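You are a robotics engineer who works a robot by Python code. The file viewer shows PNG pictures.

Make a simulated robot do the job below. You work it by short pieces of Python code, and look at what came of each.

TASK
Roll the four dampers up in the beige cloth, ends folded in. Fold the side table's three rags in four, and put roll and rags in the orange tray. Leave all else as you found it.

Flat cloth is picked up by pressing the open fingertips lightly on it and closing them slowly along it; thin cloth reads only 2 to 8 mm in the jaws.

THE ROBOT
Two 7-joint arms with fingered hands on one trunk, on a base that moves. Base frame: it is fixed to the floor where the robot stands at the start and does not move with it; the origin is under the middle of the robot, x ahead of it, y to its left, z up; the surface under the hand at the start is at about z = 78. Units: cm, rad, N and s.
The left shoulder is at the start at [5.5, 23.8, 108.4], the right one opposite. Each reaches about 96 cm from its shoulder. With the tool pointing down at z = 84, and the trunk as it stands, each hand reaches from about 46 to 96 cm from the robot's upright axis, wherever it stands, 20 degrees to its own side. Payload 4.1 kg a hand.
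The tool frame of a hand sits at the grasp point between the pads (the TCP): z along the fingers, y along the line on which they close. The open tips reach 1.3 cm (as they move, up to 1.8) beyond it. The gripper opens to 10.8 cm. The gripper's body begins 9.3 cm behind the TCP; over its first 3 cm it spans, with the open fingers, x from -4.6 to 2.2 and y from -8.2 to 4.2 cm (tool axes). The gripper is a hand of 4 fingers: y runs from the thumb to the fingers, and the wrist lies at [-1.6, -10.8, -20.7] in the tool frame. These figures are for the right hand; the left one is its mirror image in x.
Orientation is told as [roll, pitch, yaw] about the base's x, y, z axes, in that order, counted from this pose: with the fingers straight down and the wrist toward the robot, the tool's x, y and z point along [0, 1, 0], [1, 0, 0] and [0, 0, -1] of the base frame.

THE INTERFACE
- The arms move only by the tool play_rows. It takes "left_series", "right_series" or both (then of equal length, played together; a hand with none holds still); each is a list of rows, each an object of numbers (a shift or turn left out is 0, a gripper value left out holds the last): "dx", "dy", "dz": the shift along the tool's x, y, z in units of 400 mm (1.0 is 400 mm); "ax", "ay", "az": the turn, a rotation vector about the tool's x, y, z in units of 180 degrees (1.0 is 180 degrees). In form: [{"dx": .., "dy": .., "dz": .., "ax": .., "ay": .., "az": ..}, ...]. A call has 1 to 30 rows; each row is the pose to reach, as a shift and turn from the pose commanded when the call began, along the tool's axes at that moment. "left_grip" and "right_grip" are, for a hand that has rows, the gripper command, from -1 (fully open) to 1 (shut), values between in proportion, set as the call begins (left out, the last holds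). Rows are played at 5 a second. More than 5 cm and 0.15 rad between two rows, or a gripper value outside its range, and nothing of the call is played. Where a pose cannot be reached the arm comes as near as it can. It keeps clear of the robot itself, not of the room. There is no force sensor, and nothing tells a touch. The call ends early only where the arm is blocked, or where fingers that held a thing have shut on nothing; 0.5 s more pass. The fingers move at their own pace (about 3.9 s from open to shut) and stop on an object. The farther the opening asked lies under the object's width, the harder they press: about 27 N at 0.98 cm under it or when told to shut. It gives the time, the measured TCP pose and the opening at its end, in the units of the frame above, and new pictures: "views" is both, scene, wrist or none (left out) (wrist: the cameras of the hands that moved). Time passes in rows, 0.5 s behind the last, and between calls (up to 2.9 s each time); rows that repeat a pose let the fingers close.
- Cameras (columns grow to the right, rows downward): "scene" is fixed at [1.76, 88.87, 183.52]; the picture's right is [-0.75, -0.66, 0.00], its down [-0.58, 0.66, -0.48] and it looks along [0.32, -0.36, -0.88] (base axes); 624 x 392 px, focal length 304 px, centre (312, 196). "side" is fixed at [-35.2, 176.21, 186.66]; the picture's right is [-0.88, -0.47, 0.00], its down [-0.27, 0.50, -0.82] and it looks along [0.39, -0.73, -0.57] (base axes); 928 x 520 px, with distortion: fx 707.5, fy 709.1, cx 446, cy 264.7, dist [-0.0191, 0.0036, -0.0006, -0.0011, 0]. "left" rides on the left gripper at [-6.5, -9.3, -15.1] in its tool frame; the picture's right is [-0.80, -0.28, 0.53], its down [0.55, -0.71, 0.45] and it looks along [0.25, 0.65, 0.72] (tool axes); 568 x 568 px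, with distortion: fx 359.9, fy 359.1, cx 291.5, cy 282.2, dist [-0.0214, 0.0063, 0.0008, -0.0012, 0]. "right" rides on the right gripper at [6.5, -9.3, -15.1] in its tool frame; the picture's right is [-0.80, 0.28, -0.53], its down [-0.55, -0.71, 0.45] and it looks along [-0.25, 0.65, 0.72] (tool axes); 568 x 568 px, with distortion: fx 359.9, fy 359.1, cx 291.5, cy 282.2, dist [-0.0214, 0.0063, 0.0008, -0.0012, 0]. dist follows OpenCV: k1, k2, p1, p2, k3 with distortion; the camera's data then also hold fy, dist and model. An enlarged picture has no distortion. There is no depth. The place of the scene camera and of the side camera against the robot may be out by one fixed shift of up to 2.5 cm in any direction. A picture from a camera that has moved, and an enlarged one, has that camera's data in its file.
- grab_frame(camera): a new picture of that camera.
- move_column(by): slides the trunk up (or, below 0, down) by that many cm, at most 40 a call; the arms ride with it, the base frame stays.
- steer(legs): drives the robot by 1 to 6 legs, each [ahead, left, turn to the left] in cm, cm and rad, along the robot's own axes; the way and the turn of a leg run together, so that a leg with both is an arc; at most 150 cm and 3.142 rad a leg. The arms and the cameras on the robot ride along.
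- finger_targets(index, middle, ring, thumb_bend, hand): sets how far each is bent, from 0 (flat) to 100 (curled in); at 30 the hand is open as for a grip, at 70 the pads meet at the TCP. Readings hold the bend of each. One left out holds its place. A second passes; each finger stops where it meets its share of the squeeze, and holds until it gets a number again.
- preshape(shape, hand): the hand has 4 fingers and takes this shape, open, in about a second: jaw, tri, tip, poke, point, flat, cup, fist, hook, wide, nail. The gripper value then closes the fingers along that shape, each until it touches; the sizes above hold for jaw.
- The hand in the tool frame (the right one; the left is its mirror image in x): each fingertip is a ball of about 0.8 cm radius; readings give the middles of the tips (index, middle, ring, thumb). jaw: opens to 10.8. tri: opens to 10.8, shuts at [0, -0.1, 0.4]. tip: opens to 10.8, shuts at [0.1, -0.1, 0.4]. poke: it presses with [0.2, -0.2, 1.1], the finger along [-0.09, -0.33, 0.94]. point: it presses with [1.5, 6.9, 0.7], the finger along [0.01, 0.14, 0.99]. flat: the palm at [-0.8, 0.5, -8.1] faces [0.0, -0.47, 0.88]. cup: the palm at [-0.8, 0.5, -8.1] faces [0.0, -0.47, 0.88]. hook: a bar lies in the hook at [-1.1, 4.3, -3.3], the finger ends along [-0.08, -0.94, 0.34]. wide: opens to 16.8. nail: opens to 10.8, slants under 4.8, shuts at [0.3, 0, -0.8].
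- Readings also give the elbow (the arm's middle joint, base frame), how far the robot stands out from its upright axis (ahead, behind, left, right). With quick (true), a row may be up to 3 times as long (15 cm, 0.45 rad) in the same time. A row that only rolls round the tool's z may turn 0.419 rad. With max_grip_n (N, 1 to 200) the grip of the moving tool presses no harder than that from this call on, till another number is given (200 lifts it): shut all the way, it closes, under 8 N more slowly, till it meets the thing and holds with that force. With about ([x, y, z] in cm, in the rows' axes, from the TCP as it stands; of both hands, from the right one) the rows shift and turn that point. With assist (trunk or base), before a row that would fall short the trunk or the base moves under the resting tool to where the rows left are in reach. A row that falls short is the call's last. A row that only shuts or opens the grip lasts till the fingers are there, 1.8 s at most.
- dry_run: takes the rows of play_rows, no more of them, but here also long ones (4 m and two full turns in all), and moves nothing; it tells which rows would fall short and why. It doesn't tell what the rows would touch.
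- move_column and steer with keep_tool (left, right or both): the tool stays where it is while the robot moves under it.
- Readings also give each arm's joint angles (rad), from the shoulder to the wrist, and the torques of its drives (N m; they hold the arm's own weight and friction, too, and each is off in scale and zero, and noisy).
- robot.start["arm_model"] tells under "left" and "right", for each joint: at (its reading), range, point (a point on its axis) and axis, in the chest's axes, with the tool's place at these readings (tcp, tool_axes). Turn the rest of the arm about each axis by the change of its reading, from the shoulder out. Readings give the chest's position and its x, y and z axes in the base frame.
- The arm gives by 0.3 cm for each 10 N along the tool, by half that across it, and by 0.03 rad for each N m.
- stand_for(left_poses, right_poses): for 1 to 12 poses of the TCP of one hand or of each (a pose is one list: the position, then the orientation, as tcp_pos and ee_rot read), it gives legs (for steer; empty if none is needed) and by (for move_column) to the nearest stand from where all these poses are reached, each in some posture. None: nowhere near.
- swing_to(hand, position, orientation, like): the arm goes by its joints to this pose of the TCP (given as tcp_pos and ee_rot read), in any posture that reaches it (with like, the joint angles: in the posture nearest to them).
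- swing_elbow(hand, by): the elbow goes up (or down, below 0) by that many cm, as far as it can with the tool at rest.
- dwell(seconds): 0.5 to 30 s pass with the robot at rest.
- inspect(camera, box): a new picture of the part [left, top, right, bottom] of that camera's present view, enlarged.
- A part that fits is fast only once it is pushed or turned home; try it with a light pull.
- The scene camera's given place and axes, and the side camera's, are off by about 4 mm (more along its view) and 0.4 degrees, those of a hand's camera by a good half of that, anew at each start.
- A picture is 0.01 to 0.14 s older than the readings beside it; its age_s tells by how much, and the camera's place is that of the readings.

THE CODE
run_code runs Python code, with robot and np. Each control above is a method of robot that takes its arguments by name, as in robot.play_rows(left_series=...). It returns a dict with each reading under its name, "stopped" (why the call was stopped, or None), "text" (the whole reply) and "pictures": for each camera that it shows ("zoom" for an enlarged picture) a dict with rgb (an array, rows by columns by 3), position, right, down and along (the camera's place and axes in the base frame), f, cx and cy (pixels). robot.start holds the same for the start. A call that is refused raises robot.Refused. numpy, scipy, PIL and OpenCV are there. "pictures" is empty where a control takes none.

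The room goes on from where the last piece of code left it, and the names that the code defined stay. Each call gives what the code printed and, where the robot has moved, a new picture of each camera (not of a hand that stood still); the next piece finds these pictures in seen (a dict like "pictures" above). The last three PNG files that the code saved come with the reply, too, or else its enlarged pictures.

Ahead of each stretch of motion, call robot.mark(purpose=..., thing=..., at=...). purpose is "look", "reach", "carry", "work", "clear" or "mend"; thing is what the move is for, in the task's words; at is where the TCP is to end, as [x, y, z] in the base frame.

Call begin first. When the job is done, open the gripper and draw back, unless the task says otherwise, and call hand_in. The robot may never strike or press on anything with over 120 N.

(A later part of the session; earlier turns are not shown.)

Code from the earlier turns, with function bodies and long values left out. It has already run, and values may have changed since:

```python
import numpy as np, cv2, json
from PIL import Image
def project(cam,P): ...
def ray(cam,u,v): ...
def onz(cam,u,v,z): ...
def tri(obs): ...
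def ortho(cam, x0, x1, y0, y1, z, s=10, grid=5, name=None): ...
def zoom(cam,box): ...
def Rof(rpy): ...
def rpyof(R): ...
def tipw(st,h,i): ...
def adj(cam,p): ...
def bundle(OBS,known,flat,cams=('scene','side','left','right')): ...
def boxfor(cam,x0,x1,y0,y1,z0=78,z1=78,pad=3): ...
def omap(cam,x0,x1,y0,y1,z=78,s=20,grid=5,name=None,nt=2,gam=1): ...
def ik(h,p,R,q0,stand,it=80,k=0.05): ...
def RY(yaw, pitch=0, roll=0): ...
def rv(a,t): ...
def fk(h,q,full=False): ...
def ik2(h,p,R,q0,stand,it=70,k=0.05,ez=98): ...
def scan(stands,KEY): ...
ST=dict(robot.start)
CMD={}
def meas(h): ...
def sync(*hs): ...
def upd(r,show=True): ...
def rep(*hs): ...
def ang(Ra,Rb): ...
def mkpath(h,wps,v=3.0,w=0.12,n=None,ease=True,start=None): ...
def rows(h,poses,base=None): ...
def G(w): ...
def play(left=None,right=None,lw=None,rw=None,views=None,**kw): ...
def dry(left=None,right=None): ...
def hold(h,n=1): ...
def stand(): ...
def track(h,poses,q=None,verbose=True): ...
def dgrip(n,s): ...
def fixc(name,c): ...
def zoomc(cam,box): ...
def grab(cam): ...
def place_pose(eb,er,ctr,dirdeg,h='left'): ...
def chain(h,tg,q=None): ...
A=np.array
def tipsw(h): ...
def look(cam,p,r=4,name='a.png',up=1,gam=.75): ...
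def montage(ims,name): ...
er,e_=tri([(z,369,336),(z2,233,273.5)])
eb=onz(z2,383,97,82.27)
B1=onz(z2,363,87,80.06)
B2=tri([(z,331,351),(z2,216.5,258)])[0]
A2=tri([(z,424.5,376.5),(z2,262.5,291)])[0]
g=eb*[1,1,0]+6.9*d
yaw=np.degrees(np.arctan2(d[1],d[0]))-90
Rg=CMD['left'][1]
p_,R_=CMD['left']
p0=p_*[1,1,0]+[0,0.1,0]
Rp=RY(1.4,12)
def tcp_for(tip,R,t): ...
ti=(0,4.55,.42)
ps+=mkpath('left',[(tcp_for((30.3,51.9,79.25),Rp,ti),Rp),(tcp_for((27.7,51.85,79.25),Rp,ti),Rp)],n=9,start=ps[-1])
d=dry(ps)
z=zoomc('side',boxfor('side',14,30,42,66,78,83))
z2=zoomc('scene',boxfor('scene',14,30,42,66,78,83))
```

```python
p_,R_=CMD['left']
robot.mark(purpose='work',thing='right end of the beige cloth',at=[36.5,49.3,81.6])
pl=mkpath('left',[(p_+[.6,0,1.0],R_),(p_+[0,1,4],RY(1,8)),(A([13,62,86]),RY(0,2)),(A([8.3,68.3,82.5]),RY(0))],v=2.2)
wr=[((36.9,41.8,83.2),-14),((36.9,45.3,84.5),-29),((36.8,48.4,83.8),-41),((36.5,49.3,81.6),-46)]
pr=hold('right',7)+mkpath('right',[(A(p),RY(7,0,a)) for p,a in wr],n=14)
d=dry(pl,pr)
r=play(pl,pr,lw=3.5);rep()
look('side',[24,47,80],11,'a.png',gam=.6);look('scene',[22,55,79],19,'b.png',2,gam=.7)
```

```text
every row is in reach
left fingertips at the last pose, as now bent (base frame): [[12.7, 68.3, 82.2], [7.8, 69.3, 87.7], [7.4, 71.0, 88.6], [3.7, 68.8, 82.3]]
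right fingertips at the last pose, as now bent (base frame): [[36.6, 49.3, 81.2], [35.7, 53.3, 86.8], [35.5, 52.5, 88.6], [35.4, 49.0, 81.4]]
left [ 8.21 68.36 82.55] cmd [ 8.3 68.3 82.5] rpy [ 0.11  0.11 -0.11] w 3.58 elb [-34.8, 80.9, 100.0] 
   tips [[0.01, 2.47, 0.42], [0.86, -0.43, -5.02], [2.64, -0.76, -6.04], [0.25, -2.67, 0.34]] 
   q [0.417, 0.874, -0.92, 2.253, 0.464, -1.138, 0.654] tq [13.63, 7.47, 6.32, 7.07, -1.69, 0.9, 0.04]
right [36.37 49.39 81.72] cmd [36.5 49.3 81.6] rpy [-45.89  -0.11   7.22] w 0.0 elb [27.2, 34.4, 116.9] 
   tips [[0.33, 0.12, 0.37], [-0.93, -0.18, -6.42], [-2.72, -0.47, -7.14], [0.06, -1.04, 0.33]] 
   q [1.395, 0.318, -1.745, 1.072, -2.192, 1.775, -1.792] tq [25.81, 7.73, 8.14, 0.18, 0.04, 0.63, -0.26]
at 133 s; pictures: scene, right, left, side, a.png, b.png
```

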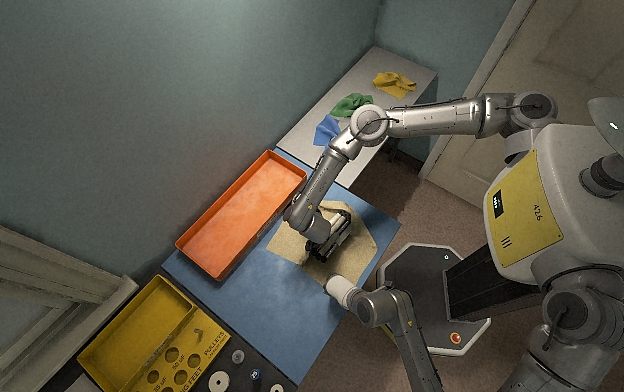

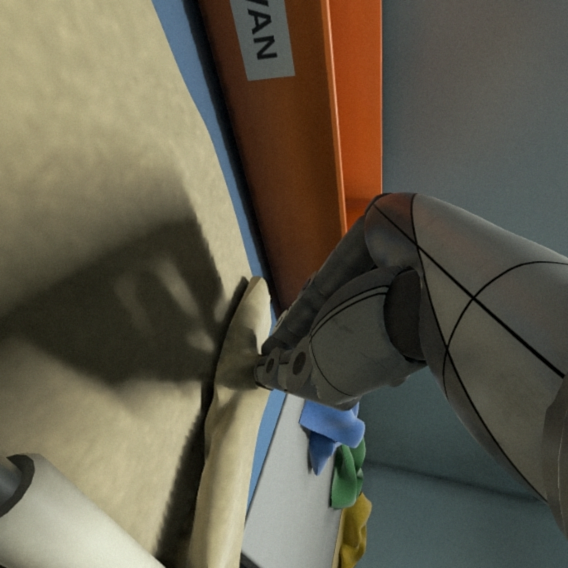

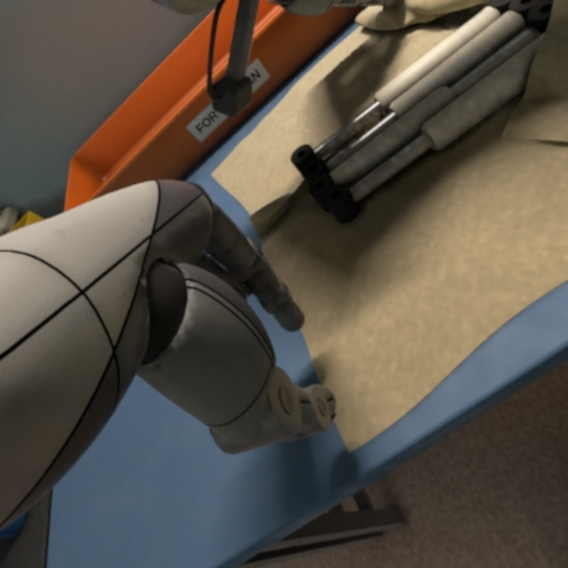

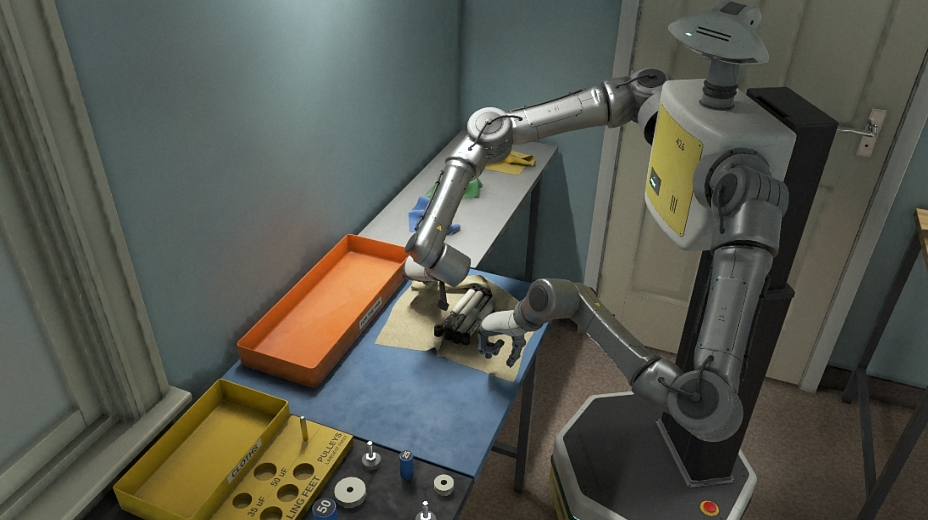

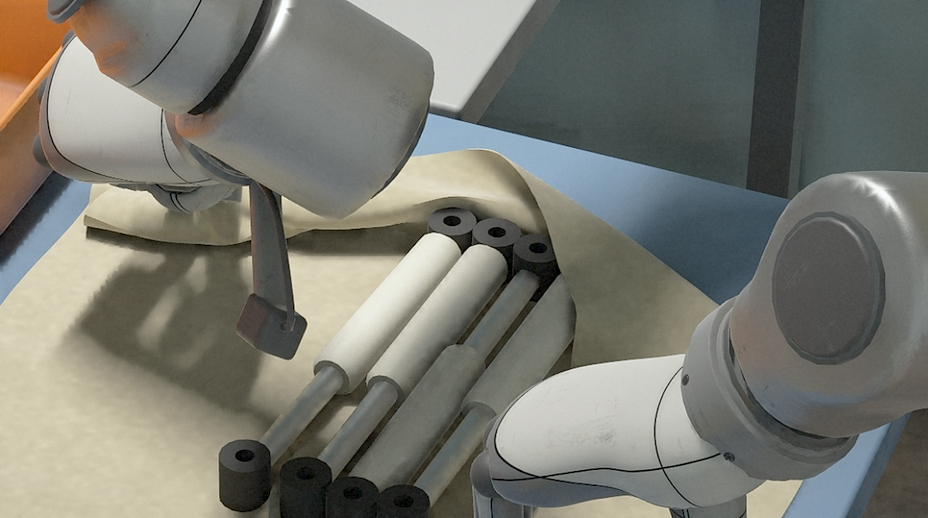

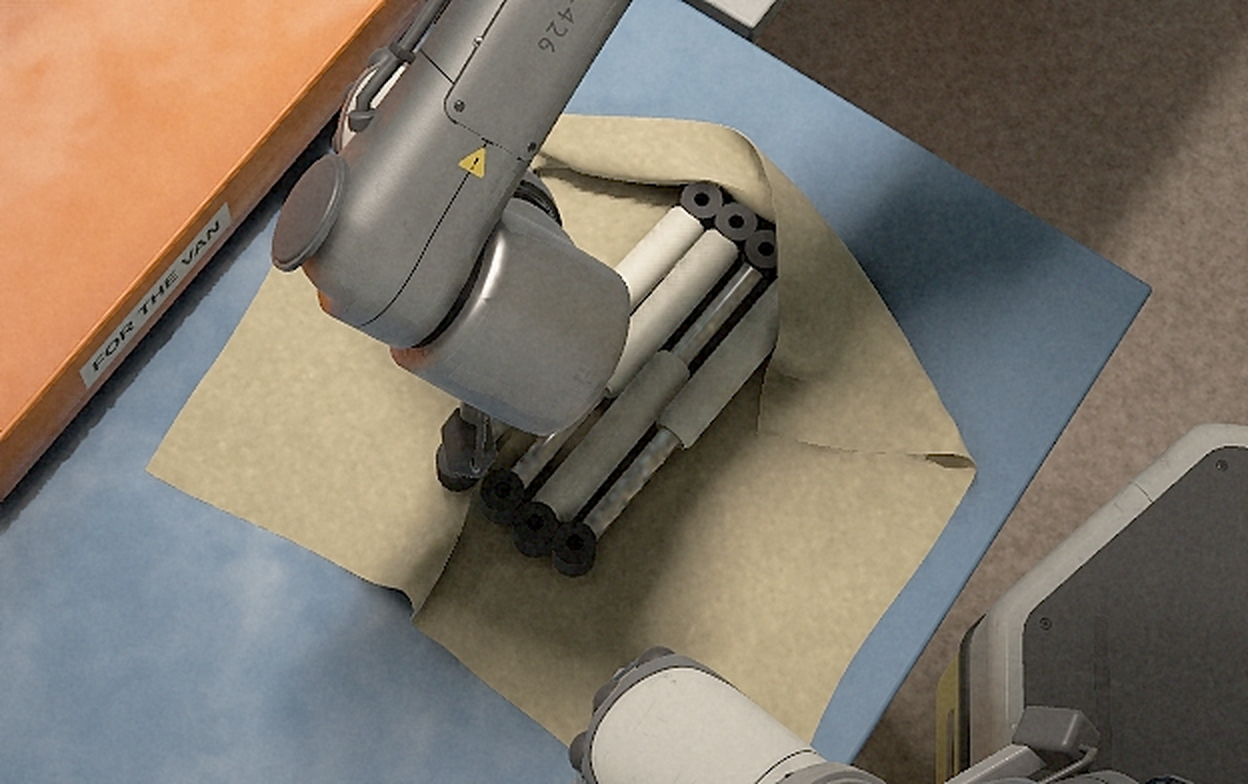

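```python
p_,R_=CMD['right']
robot.mark(purpose='clear',thing='right end of the beige cloth',at=[36,54,87])
pr=mkpath('right',[(A([37.8,50.2,83.6]),R_),(A([38.3,51.0,81.8]),R_)],n=7)
r=play(right=pr)
p_,R_=CMD['right']
pr=[(p_,R_)]*4+mkpath('right',[(p_+[0,1.8,2.0],R_),(A([37,55,87.5]),RY(10,0,-20))],n=8)
r=play(right=pr,rw=2.6);rep('right')
look('side',[24,47,80],11,'a.png',gam=.6);look('scene',[22,55,79],19,'b.png',2,gam=.7)
```

```text
right [36.87 55.06 87.66] cmd [37.  55.  87.5] rpy [-20.11  -0.11   9.91] w 2.73 elb [31.3, 28.9, 122.0] 
   tips [[-0.07, 2.12, 0.36], [-0.94, -0.39, -5.06], [-2.68, -0.75, -5.97], [-0.08, -2.18, 0.33]] 
   q [1.45, 0.531, -1.569, 1.353, -2.204, 1.578, -1.606] tq [26.18, 8.36, 10.38, 1.03, 0.06, 0.32, -0.21]
at 138 s; pictures: scene, right, side, a.png, b.png
```

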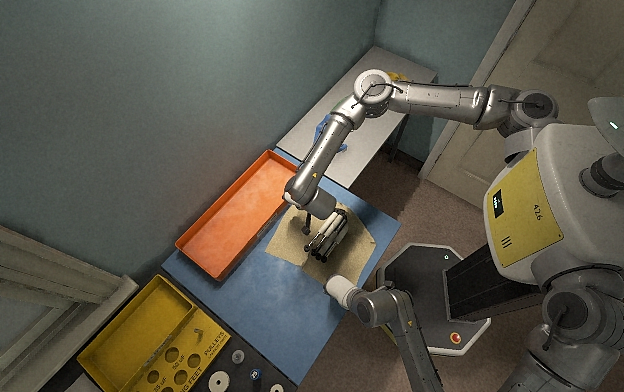

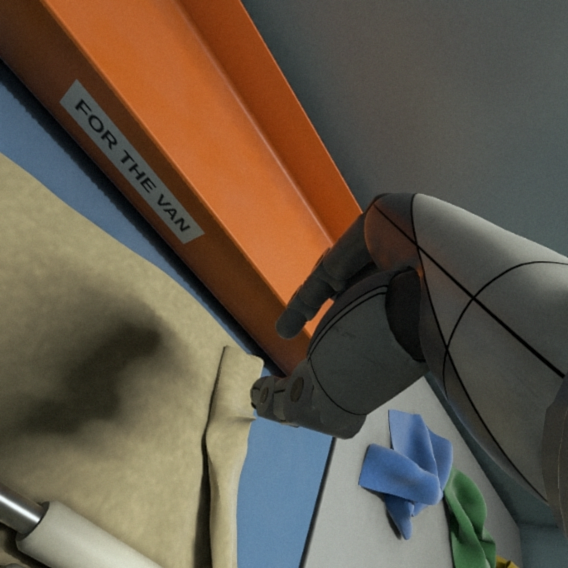

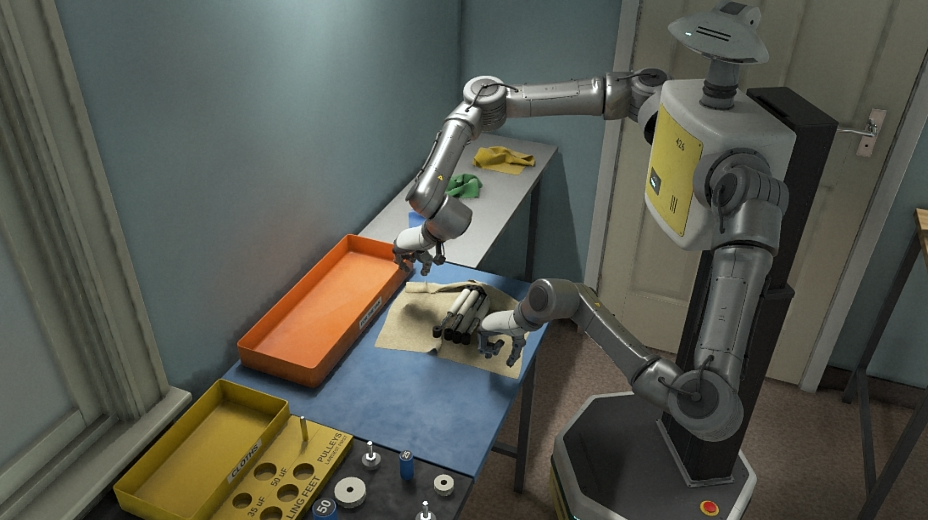

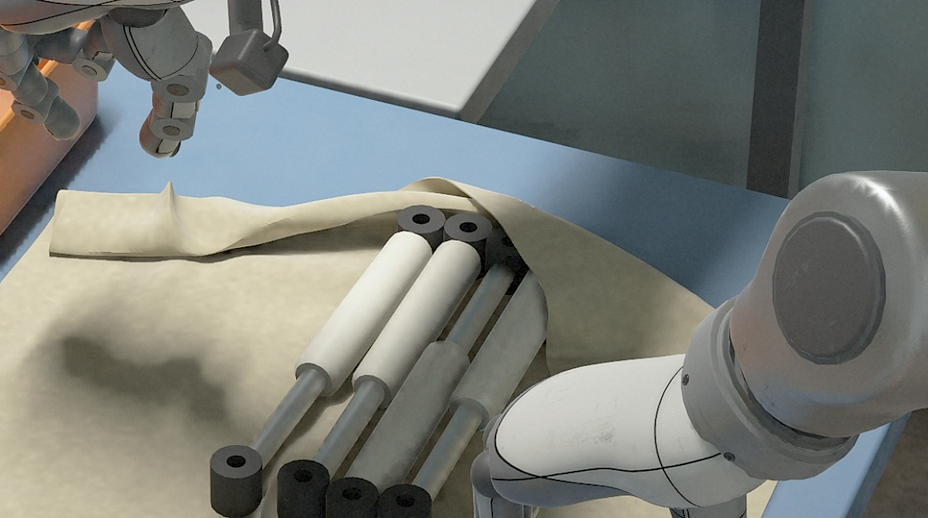

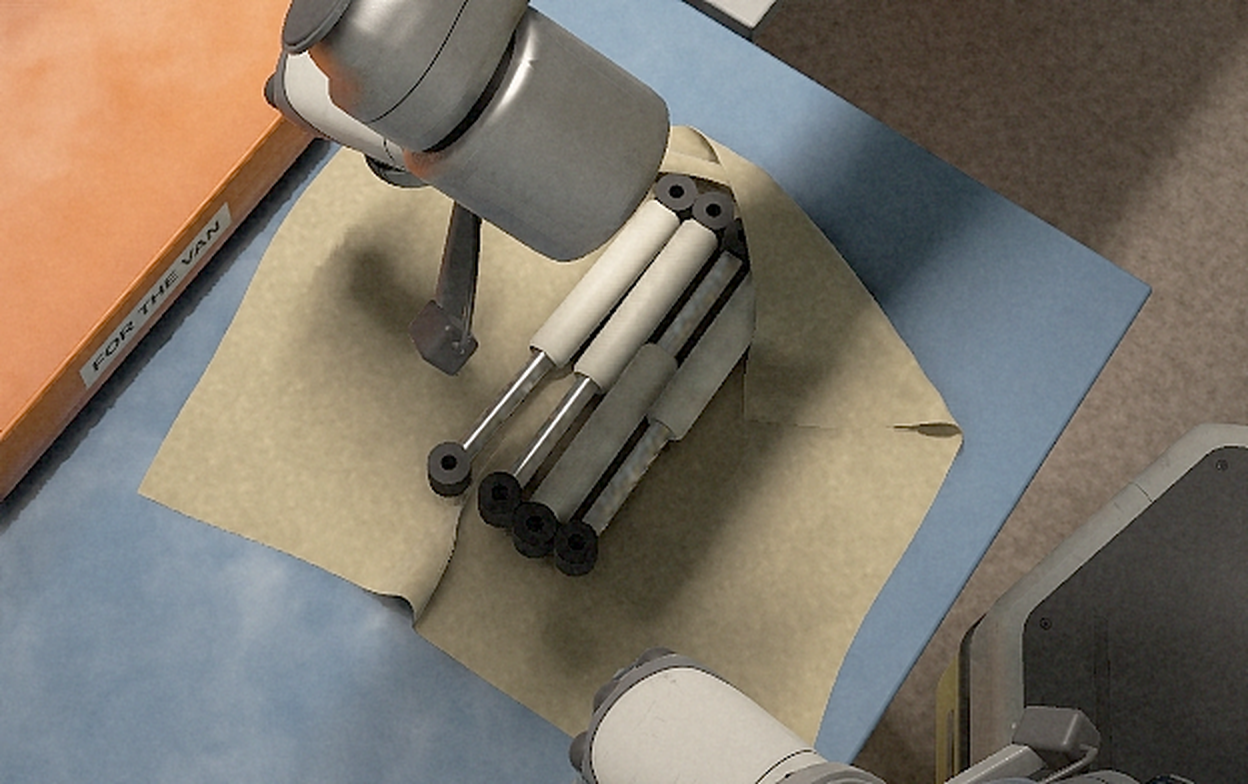

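```python
zA=look('side',[33,46,79],7,'a.png',gam=.7);zB=look('right',[36,48,79],9,'b.png',gam=.7)
omap('scene',0,50,30,80,77.9,20,5,'c.png',gam=.7)
```

```text
at 138 s; pictures: a.png, b.png, c.png
```

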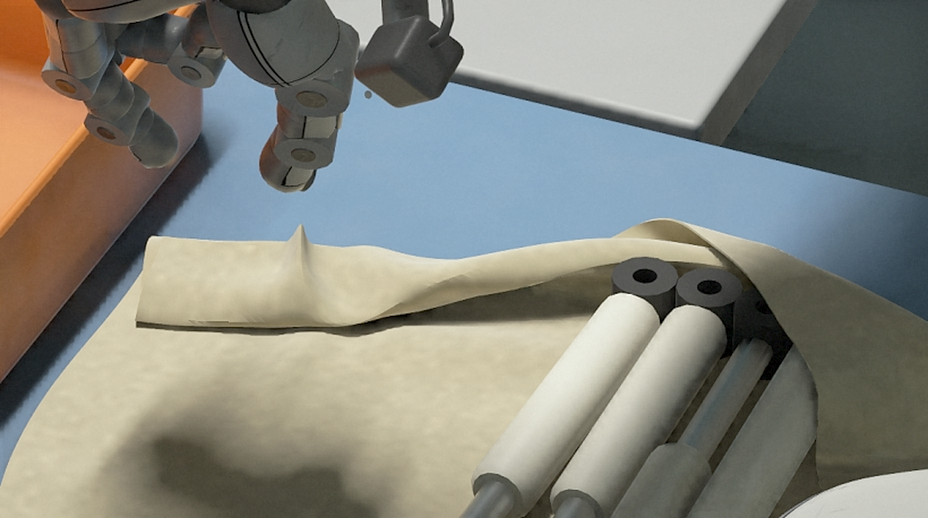

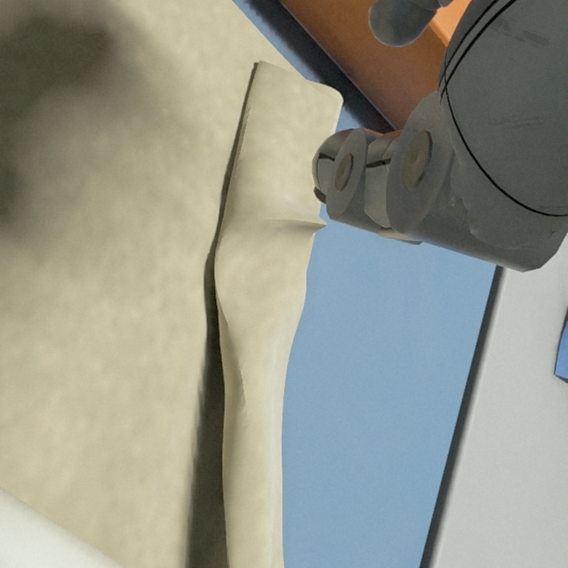

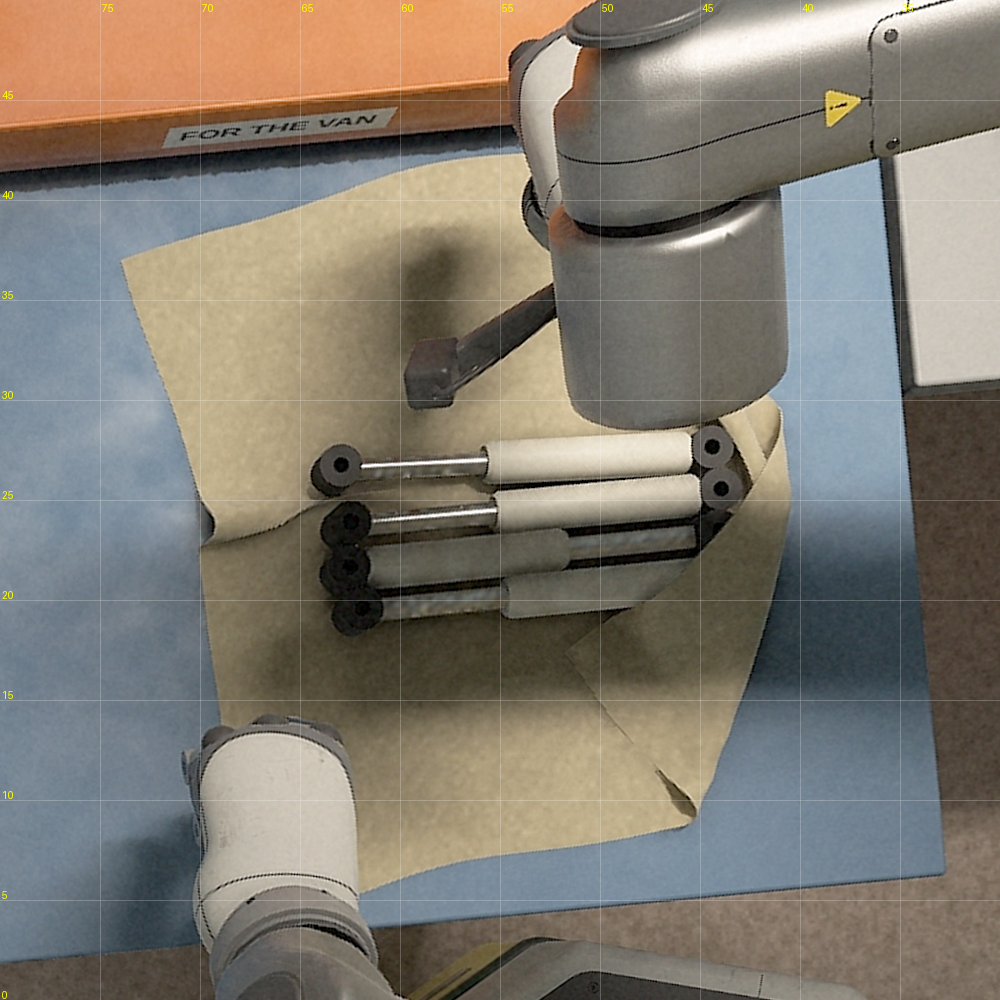

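```python
for n,a,b in(('fin',(302,226),(324,226)),('corner',(150,238),(340,92)),('crest',(137,322),(257,62))): print(n,*tri([(zA,*a),(zB,*b)]))
ti=(0,2.47,.42)
def ipose(x,y,z,yaw,pit=10):
    R=RY(yaw,pit);return tcp_for((x,y,z),R,ti),R
robot.mark(purpose='mend',thing='right end of the beige cloth',at=list(ipose(9.8,49.4,78.8,20)[0]))
ps=mkpath('left',[ipose(13.5,56,84,-12,6),ipose(16.0,50,82,-20),ipose(16.2,49.6,80,-20),ipose(16.2,49.6,78.8,-20)],v=2.4)
r=play(ps);rep('left');print(tipsw('left'))
ps=mkpath('left',[ipose(13,50.3,78.8,0)],n=6)
r=play(ps);rep('left');print(tipsw('left'))
look('side',[18,47,80],11,'a.png',gam=.6);look('left',[14,46,79],12,'b.png',gam=.7)
```

```text
fin [37.02 49.68 81.36] [0.05 0.05]
corner [42.14 50.45 79.6 ] [0.01 0.01]
crest [40.89 53.39 78.62] [0. 0.]
left [13.95 50.32 79.85] cmd [13.98 50.41 79.64] rpy [  0.     9.91 -20.23] w 3.58 elb [-18.7, 75.1, 96.7] 
   tips [[0.01, 2.47, 0.42], [0.86, -0.43, -5.02], [2.64, -0.76, -6.04], [0.25, -2.67, 0.34]] 
   q [0.672, 0.489, -1.208, 2.112, 0.543, -1.361, 0.585] tq [14.3, 1.81, 4.83, 6.76, -1.38, 0.55, 0.03]
[array([16.17, 49.51, 79.01]), array([11.51, 51.48, 79.97])]
left [10.6  50.27 79.87] cmd [10.64 50.3  79.64] rpy [0.   9.68 0.11] w 3.7 elb [-22.0, 72.8, 93.5] 
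   tips [[0.05, 2.66, 0.37], [0.86, -0.43, -5.02], [2.64, -0.76, -6.04], [0.25, -2.67, 0.34]] 
   q [0.545, 0.464, -1.211, 2.203, 0.304, -1.55, 0.899] tq [12.11, 1.81, 4.05, 7.39, -1.36, 0.0, -0.03]
[array([13.16, 50.33, 79.06]), array([ 7.91, 50.51, 79.98])]
at 142 s; pictures: scene, left, side, a.png, b.png
```

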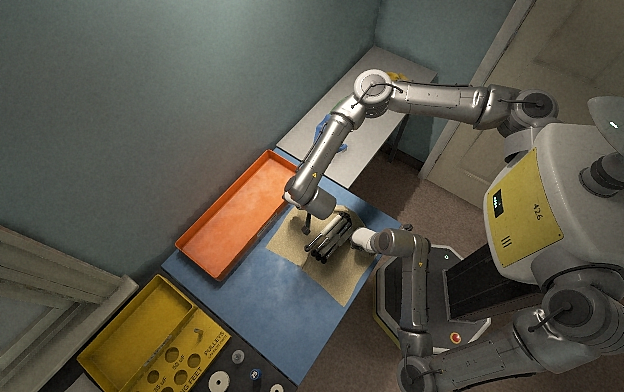

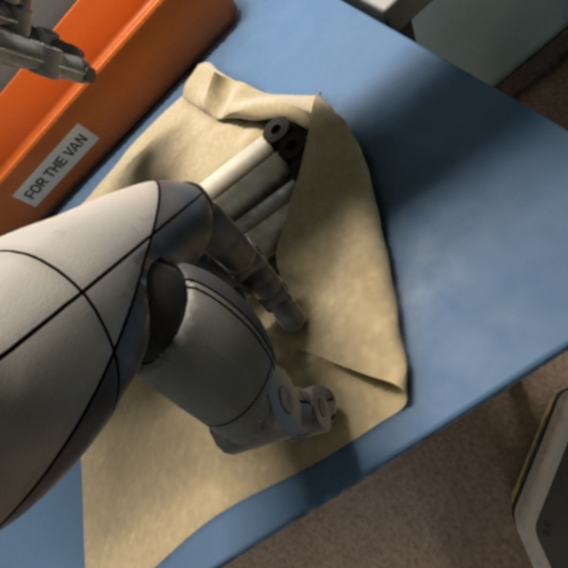

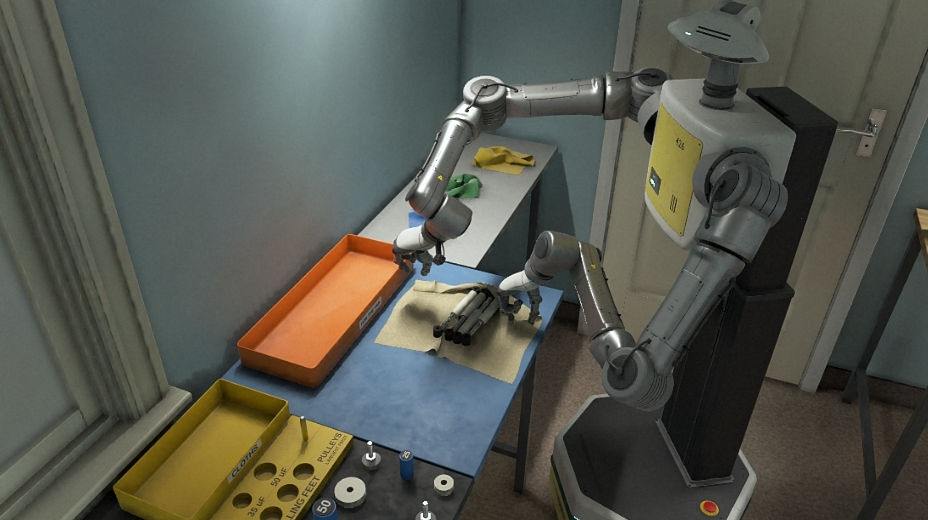

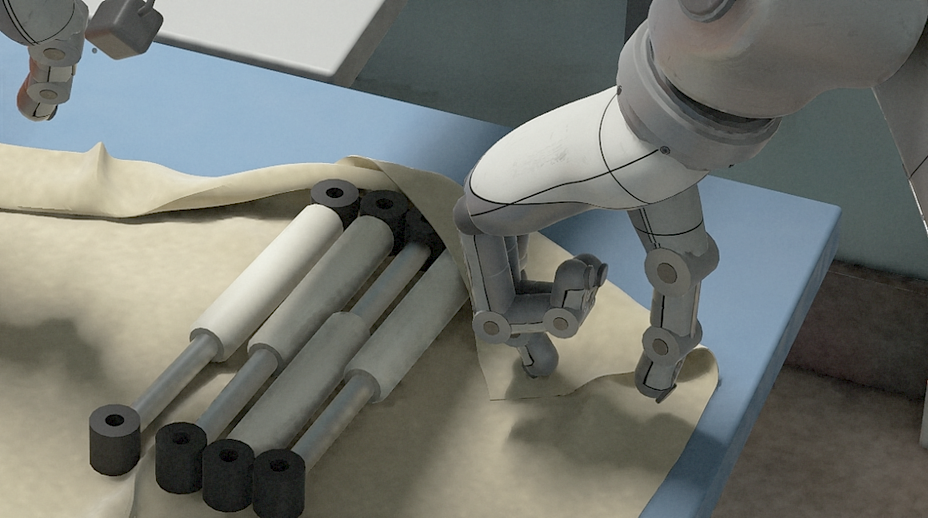

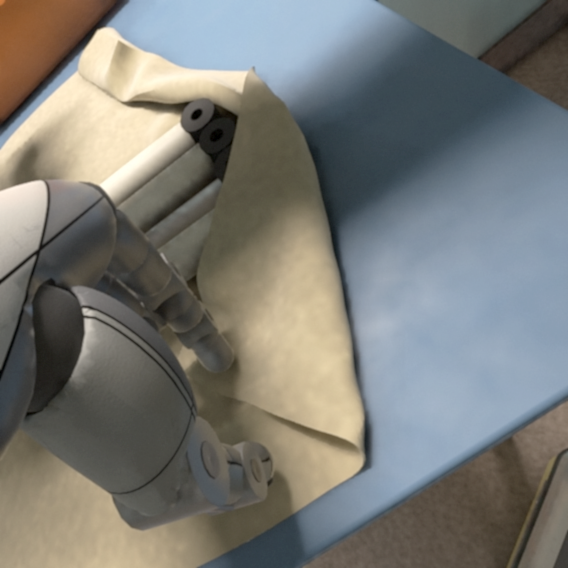

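```python
pr=mkpath('right',[(A([33.6,55.5,82]),RY(10,-1,-3)),(A([33.4,55.5,78.95]),RY(10,-1))],n=8)
r=play(right=pr);rep('right')
ps=mkpath('left',[ipose(10.3,50.4,78.85,12),ipose(8.0,49.8,78.85,22)],n=9)
r=play(ps);rep('left');print(tipsw('left'))
look('side',[20,47,80],11,'a.png',gam=.6);look('left',[14,46,79],12,'b.png',gam=.7)
```

```text
right [33.27 55.47 79.36] cmd [33.4  55.5  78.95] rpy [ 0.   -1.09  9.8 ] w 2.77 elb [32.2, 24.5, 116.4] 
   tips [[-0.07, 2.12, 0.36], [-0.94, -0.39, -5.06], [-2.68, -0.75, -5.97], [-0.12, -2.01, 0.31]] 
   q [1.279, 0.592, -1.567, 1.536, -2.433, 1.346, -1.251] tq [20.46, 6.9, 8.71, 2.0, 0.32, -0.27, -0.31]
left [ 5.72 48.87 79.87] cmd [ 5.81 48.92 79.69] rpy [ 0.23  9.63 22.12] w 3.6 elb [-25.5, 68.0, 89.5] 
   tips [[0.12, 2.52, 0.43], [0.9, -0.41, -5.1], [2.64, -0.76, -6.04], [0.25, -2.67, 0.34]] 
   q [0.387, 0.387, -1.248, 2.279, 0.038, -1.808, 1.183] tq [10.46, -0.32, 2.76, 7.35, -1.34, -0.11, -0.09]
[array([ 7.91, 49.89, 79.03]), array([ 3.13, 48.09, 79.98])]
at 147 s; pictures: scene, right, left, side, a.png, b.png
```

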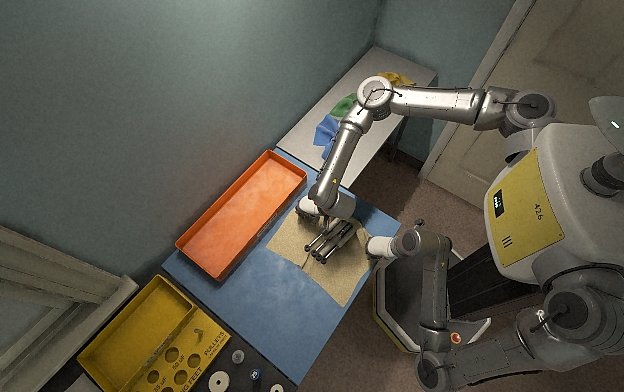

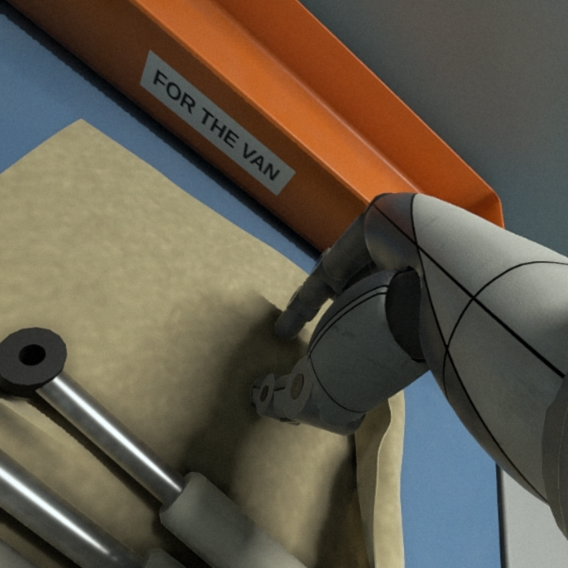

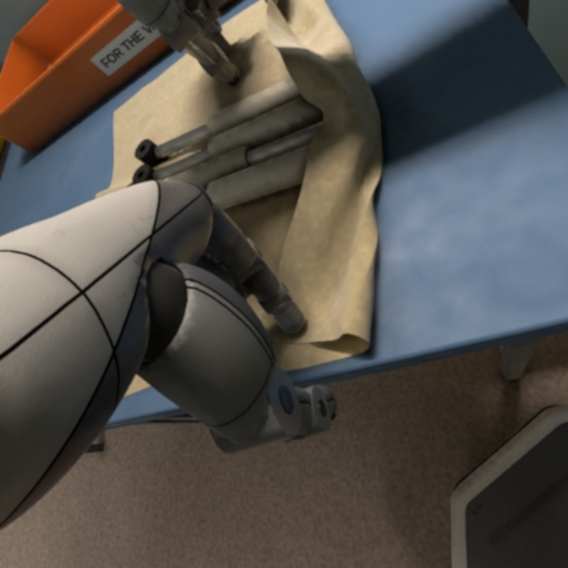

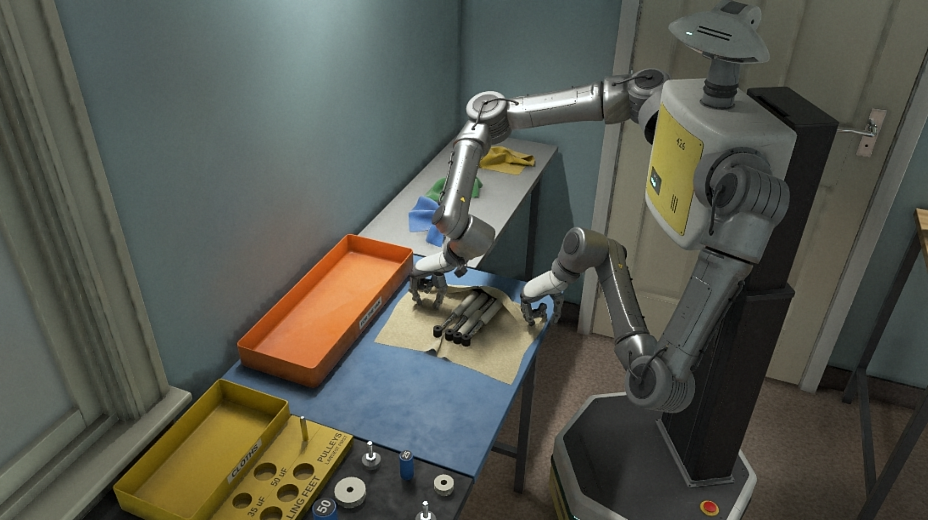

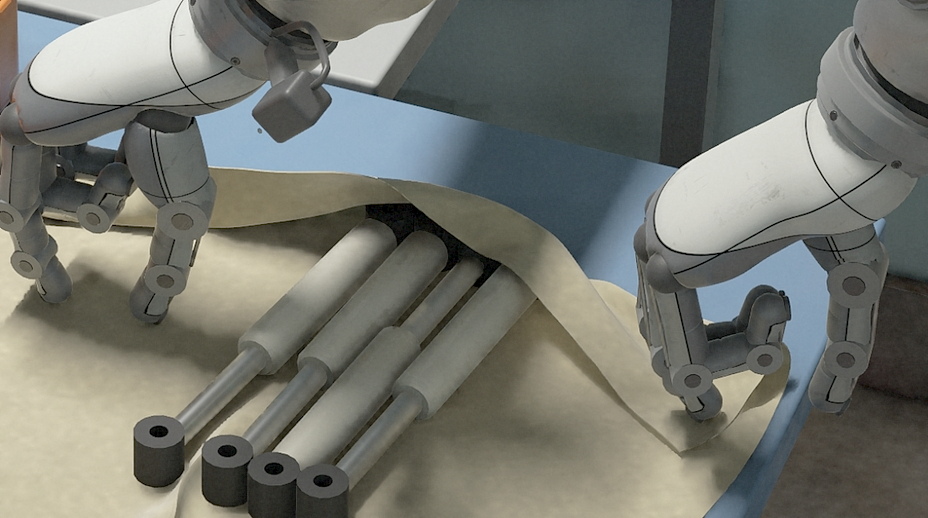

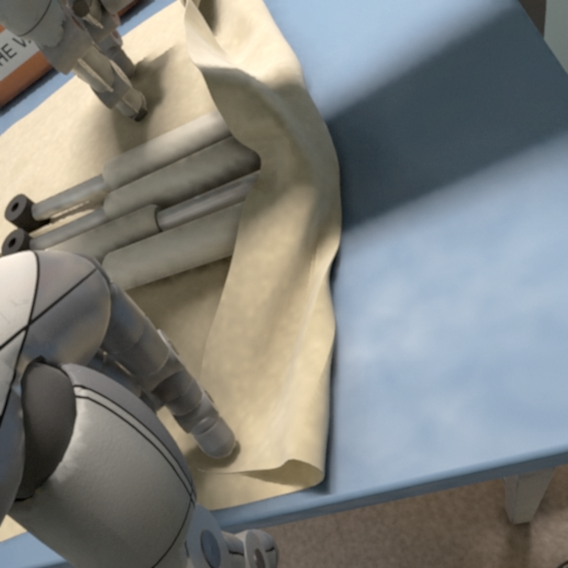

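```python
robot.mark(purpose='mend',thing='right end of the beige cloth',at=[34,46,86])
pr=mkpath('right',[(A([33.4,55.5,83.5]),RY(10,-1)),(A([34,51,86.5]),RY(9,0)),(A([34.5,45,86]),RY(8,0))],v=2.2)
r=play(right=pr,rw=3.4);rep('right')
zA=look('side',[32,48,79],7,'a.png',gam=.7);zB=look('right',[35,49,79],10,'b.png',gam=.7);zC=look('left',[31,48,79],9,'c.png',gam=.7)
```

```text
right [34.31 45.06 86.16] cmd [34.5 45.  86. ] rpy [0.17 0.   8.08] w 3.42 elb [34.9, 14.2, 122.1] 
   tips [[-0.02, 2.43, 0.42], [-0.94, -0.39, -5.06], [-2.68, -0.75, -5.97], [-0.12, -2.55, 0.25]] 
   q [1.318, 0.906, -1.548, 1.895, -2.368, 1.407, -1.222] tq [22.17, 7.89, 10.58, 1.81, 0.11, 0.11, -0.25]
at 150 s; pictures: scene, right, side, a.png, b.png, c.png
```

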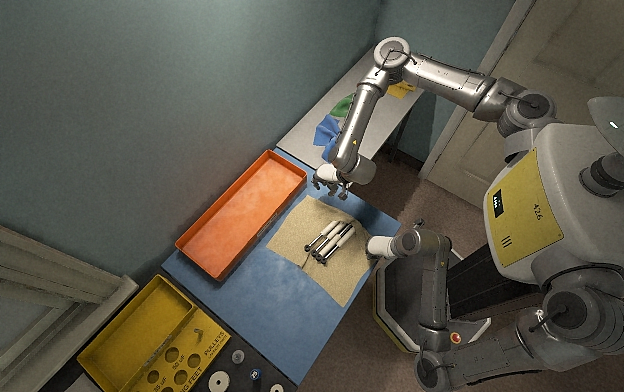

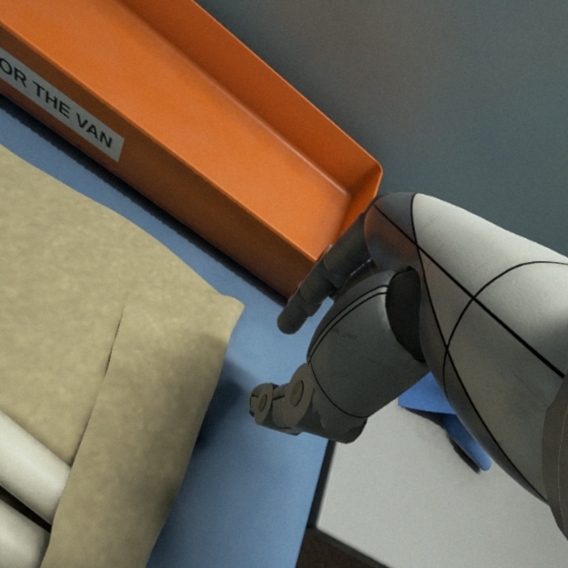

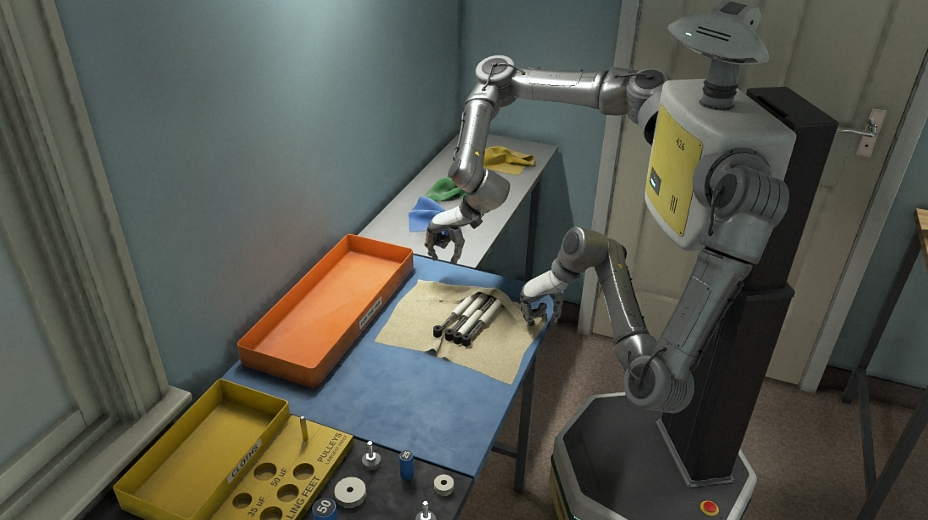

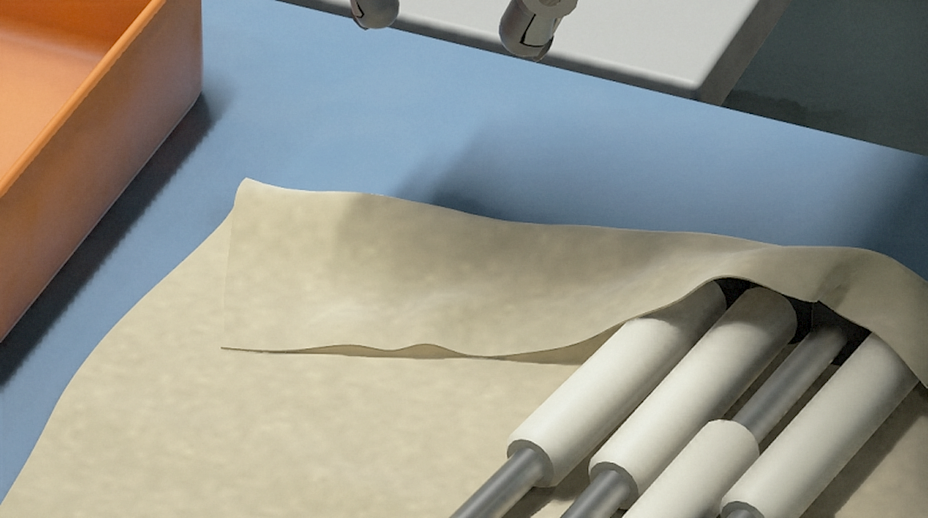

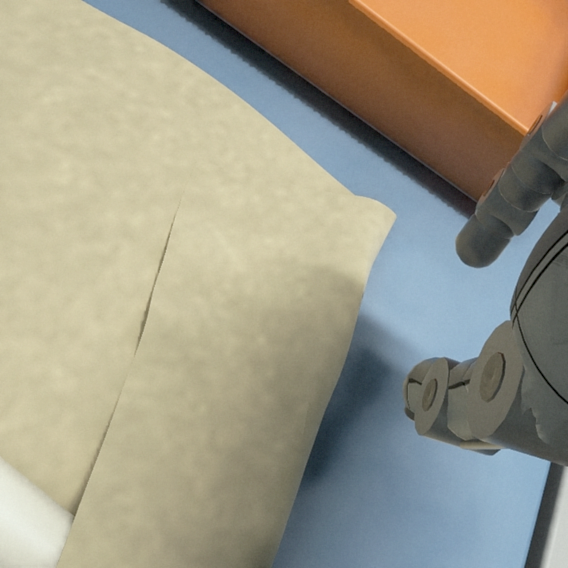

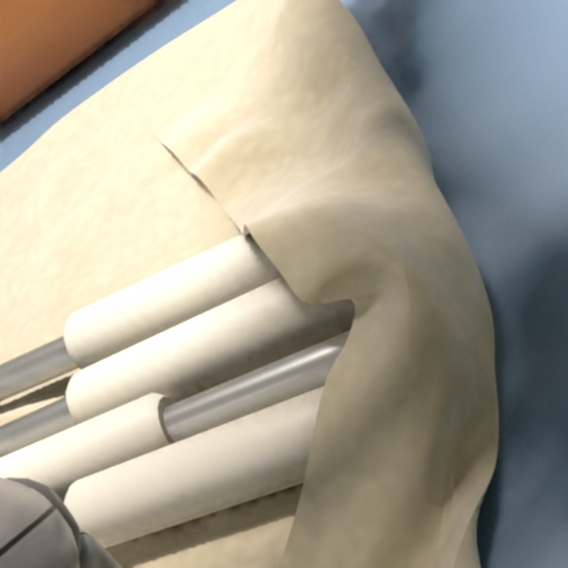

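```python
omap('scene',0,50,30,80,77.9,20,5,'a.png',gam=.8)
omap('side',0,50,30,80,77.9,20,5,'b.png',gam=.8)
```

```text
at 150 s; pictures: a.png, b.png
```

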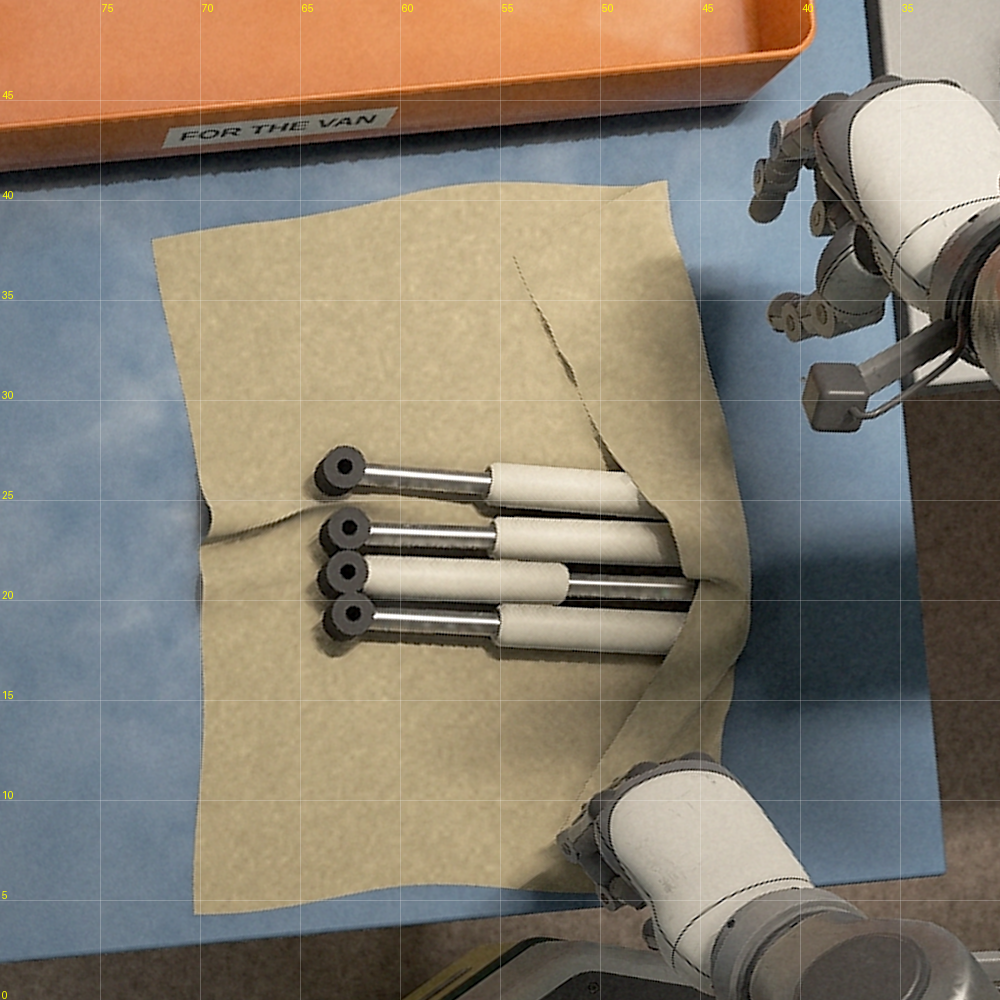

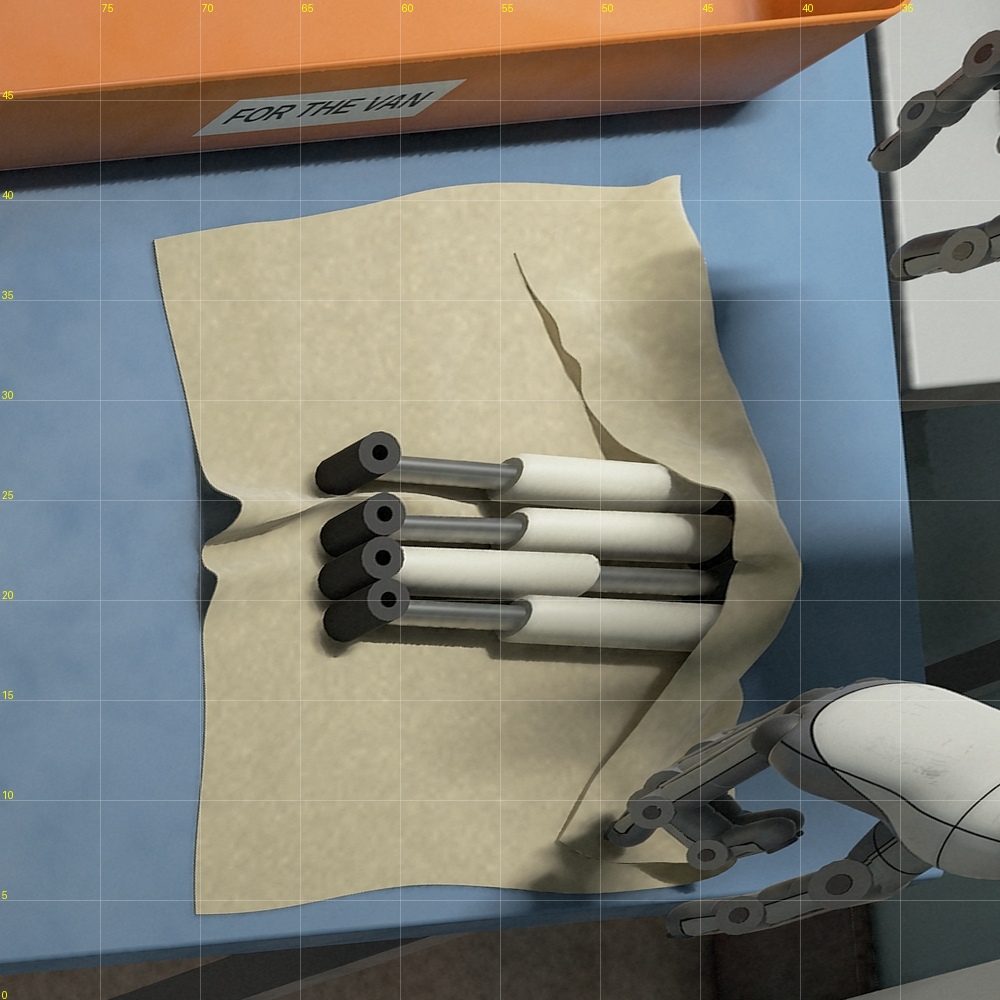

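```python
chain('left',[((7,58,85),5,0,-15),((7.65,69.3,79),0,0,-35),((9,66,83),0,0,10),((9.3,60.5,81.2),0,0,50)])
chain('left',[((7,58,85),5,0,-15),((7.65,69.3,79),0,0,-45),((9,66,83),-5,0,0),((9.3,60.5,81.2),-10,0,42)])
chain('right',[((34.3,70.65,79),12,0,0),((33,67,83),10,0,30),((33,62.7,82.3),6,0,66)])
chain('right',[((34.3,70.65,79),14,0,-10),((33,67,83),10,0,30),((33,62.7,82.3),6,0,66)])
```

```text
((7, 58, 85), 5, 0, -15) left maxerr 0.00 minmargin 0.12 minelbz 90 end elbow [-34.32  78.38  97.06] q [ 0.36  0.79 -0.94  2.39  0.46 -1.19  0.9 ]
((7.65, 69.3, 79), 0, 0, -35) left maxerr 0.00 minmargin 0.14 minelbz 98 end elbow [-36.14  83.69 104.77] q [ 0.46  1.02 -0.9   1.95  1.44 -0.64  0.25]
((9, 66, 83), 0, 0, 10) left maxerr 0.00 minmargin 0.23 minelbz 100 end elbow [-31.08  80.74  99.68] q [ 0.5   0.82 -1.09  2.28  0.24 -1.29  0.75]
((9.3, 60.5, 81.2), 0, 0, 50) left maxerr 0.00 minmargin 0.17 minelbz 94 end elbow [-21.17  72.79  93.63] q [ 0.58  0.47 -1.54  2.05 -0.43 -1.83  0.66]
((7, 58, 85), 5, 0, -15) left maxerr 0.00 minmargin 0.12 minelbz 90 end elbow [-34.32  78.38  97.06] q [ 0.36  0.79 -0.94  2.39  0.46 -1.19  0.9 ]
((7.65, 69.3, 79), 0, 0, -45) left maxerr 0.00 minmargin 0.14 minelbz 98 end elbow [-35.5   83.41 104.11] q [ 0.46  0.99 -0.84  1.83  1.8  -0.69  0.01]
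((9, 66, 83), -5, 0, 0) left maxerr 0.00 minmargin 0.26 minelbz 103 end elbow [-32.43  83.16 103.24] q [ 0.54  0.93 -1.08  2.26  0.48 -1.05  0.72]
((9.3, 60.5, 81.2), -10, 0, 42) left maxerr 0.00 minmargin 0.23 minelbz 95 end elbow [-24.76  75.85  95.16] q [ 0.55  0.59 -1.49  2.17 -0.36 -1.6   0.61]
((34.3, 70.65, 79), 12, 0, 0) right maxerr 0.00 minmargin 0.50 minelbz 114 end elbow [ 24.75  36.57 113.75] q [ 1.32  0.21 -1.46  0.86 -2.35  1.18 -1.58]
((33, 67, 83), 10, 0, 30) right maxerr 0.00 minmargin 0.23 minelbz 114 end elbow [ 31.97  23.84 113.6 ] q [ 1.2   0.57 -1.41  1.48 -2.63  1.   -1.02]
((33, 62.7, 82.3), 6, 0, 66) right maxerr 12.51 minmargin 0.02 minelbz 88 end elbow [11.5  11.04 87.68] q [ 0.26  0.28 -0.33  1.58 -2.84  0.48 -1.76]
((34.3, 70.65, 79), 14, 0, -10) right maxerr 0.00 minmargin 0.49 minelbz 114 end elbow [ 21.55  39.85 113.86] q [ 1.35  0.09 -1.48  0.67 -2.31  1.24 -1.76]
((33, 67, 83), 10, 0, 30) right maxerr 0.00 minmargin 0.24 minelbz 114 end elbow [ 32.    23.95 113.81] q [ 1.21  0.57 -1.42  1.48 -2.63  1.   -1.01]
((33, 62.7, 82.3), 6, 0, 66) right maxerr 12.67 minmargin 0.02 minelbz 88 end elbow [11.52 11.04 87.69] q [ 0.26  0.28 -0.33  1.58 -2.84  0.48 -1.76]
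at 150 s; pictures: none, as the robot has not moved
```

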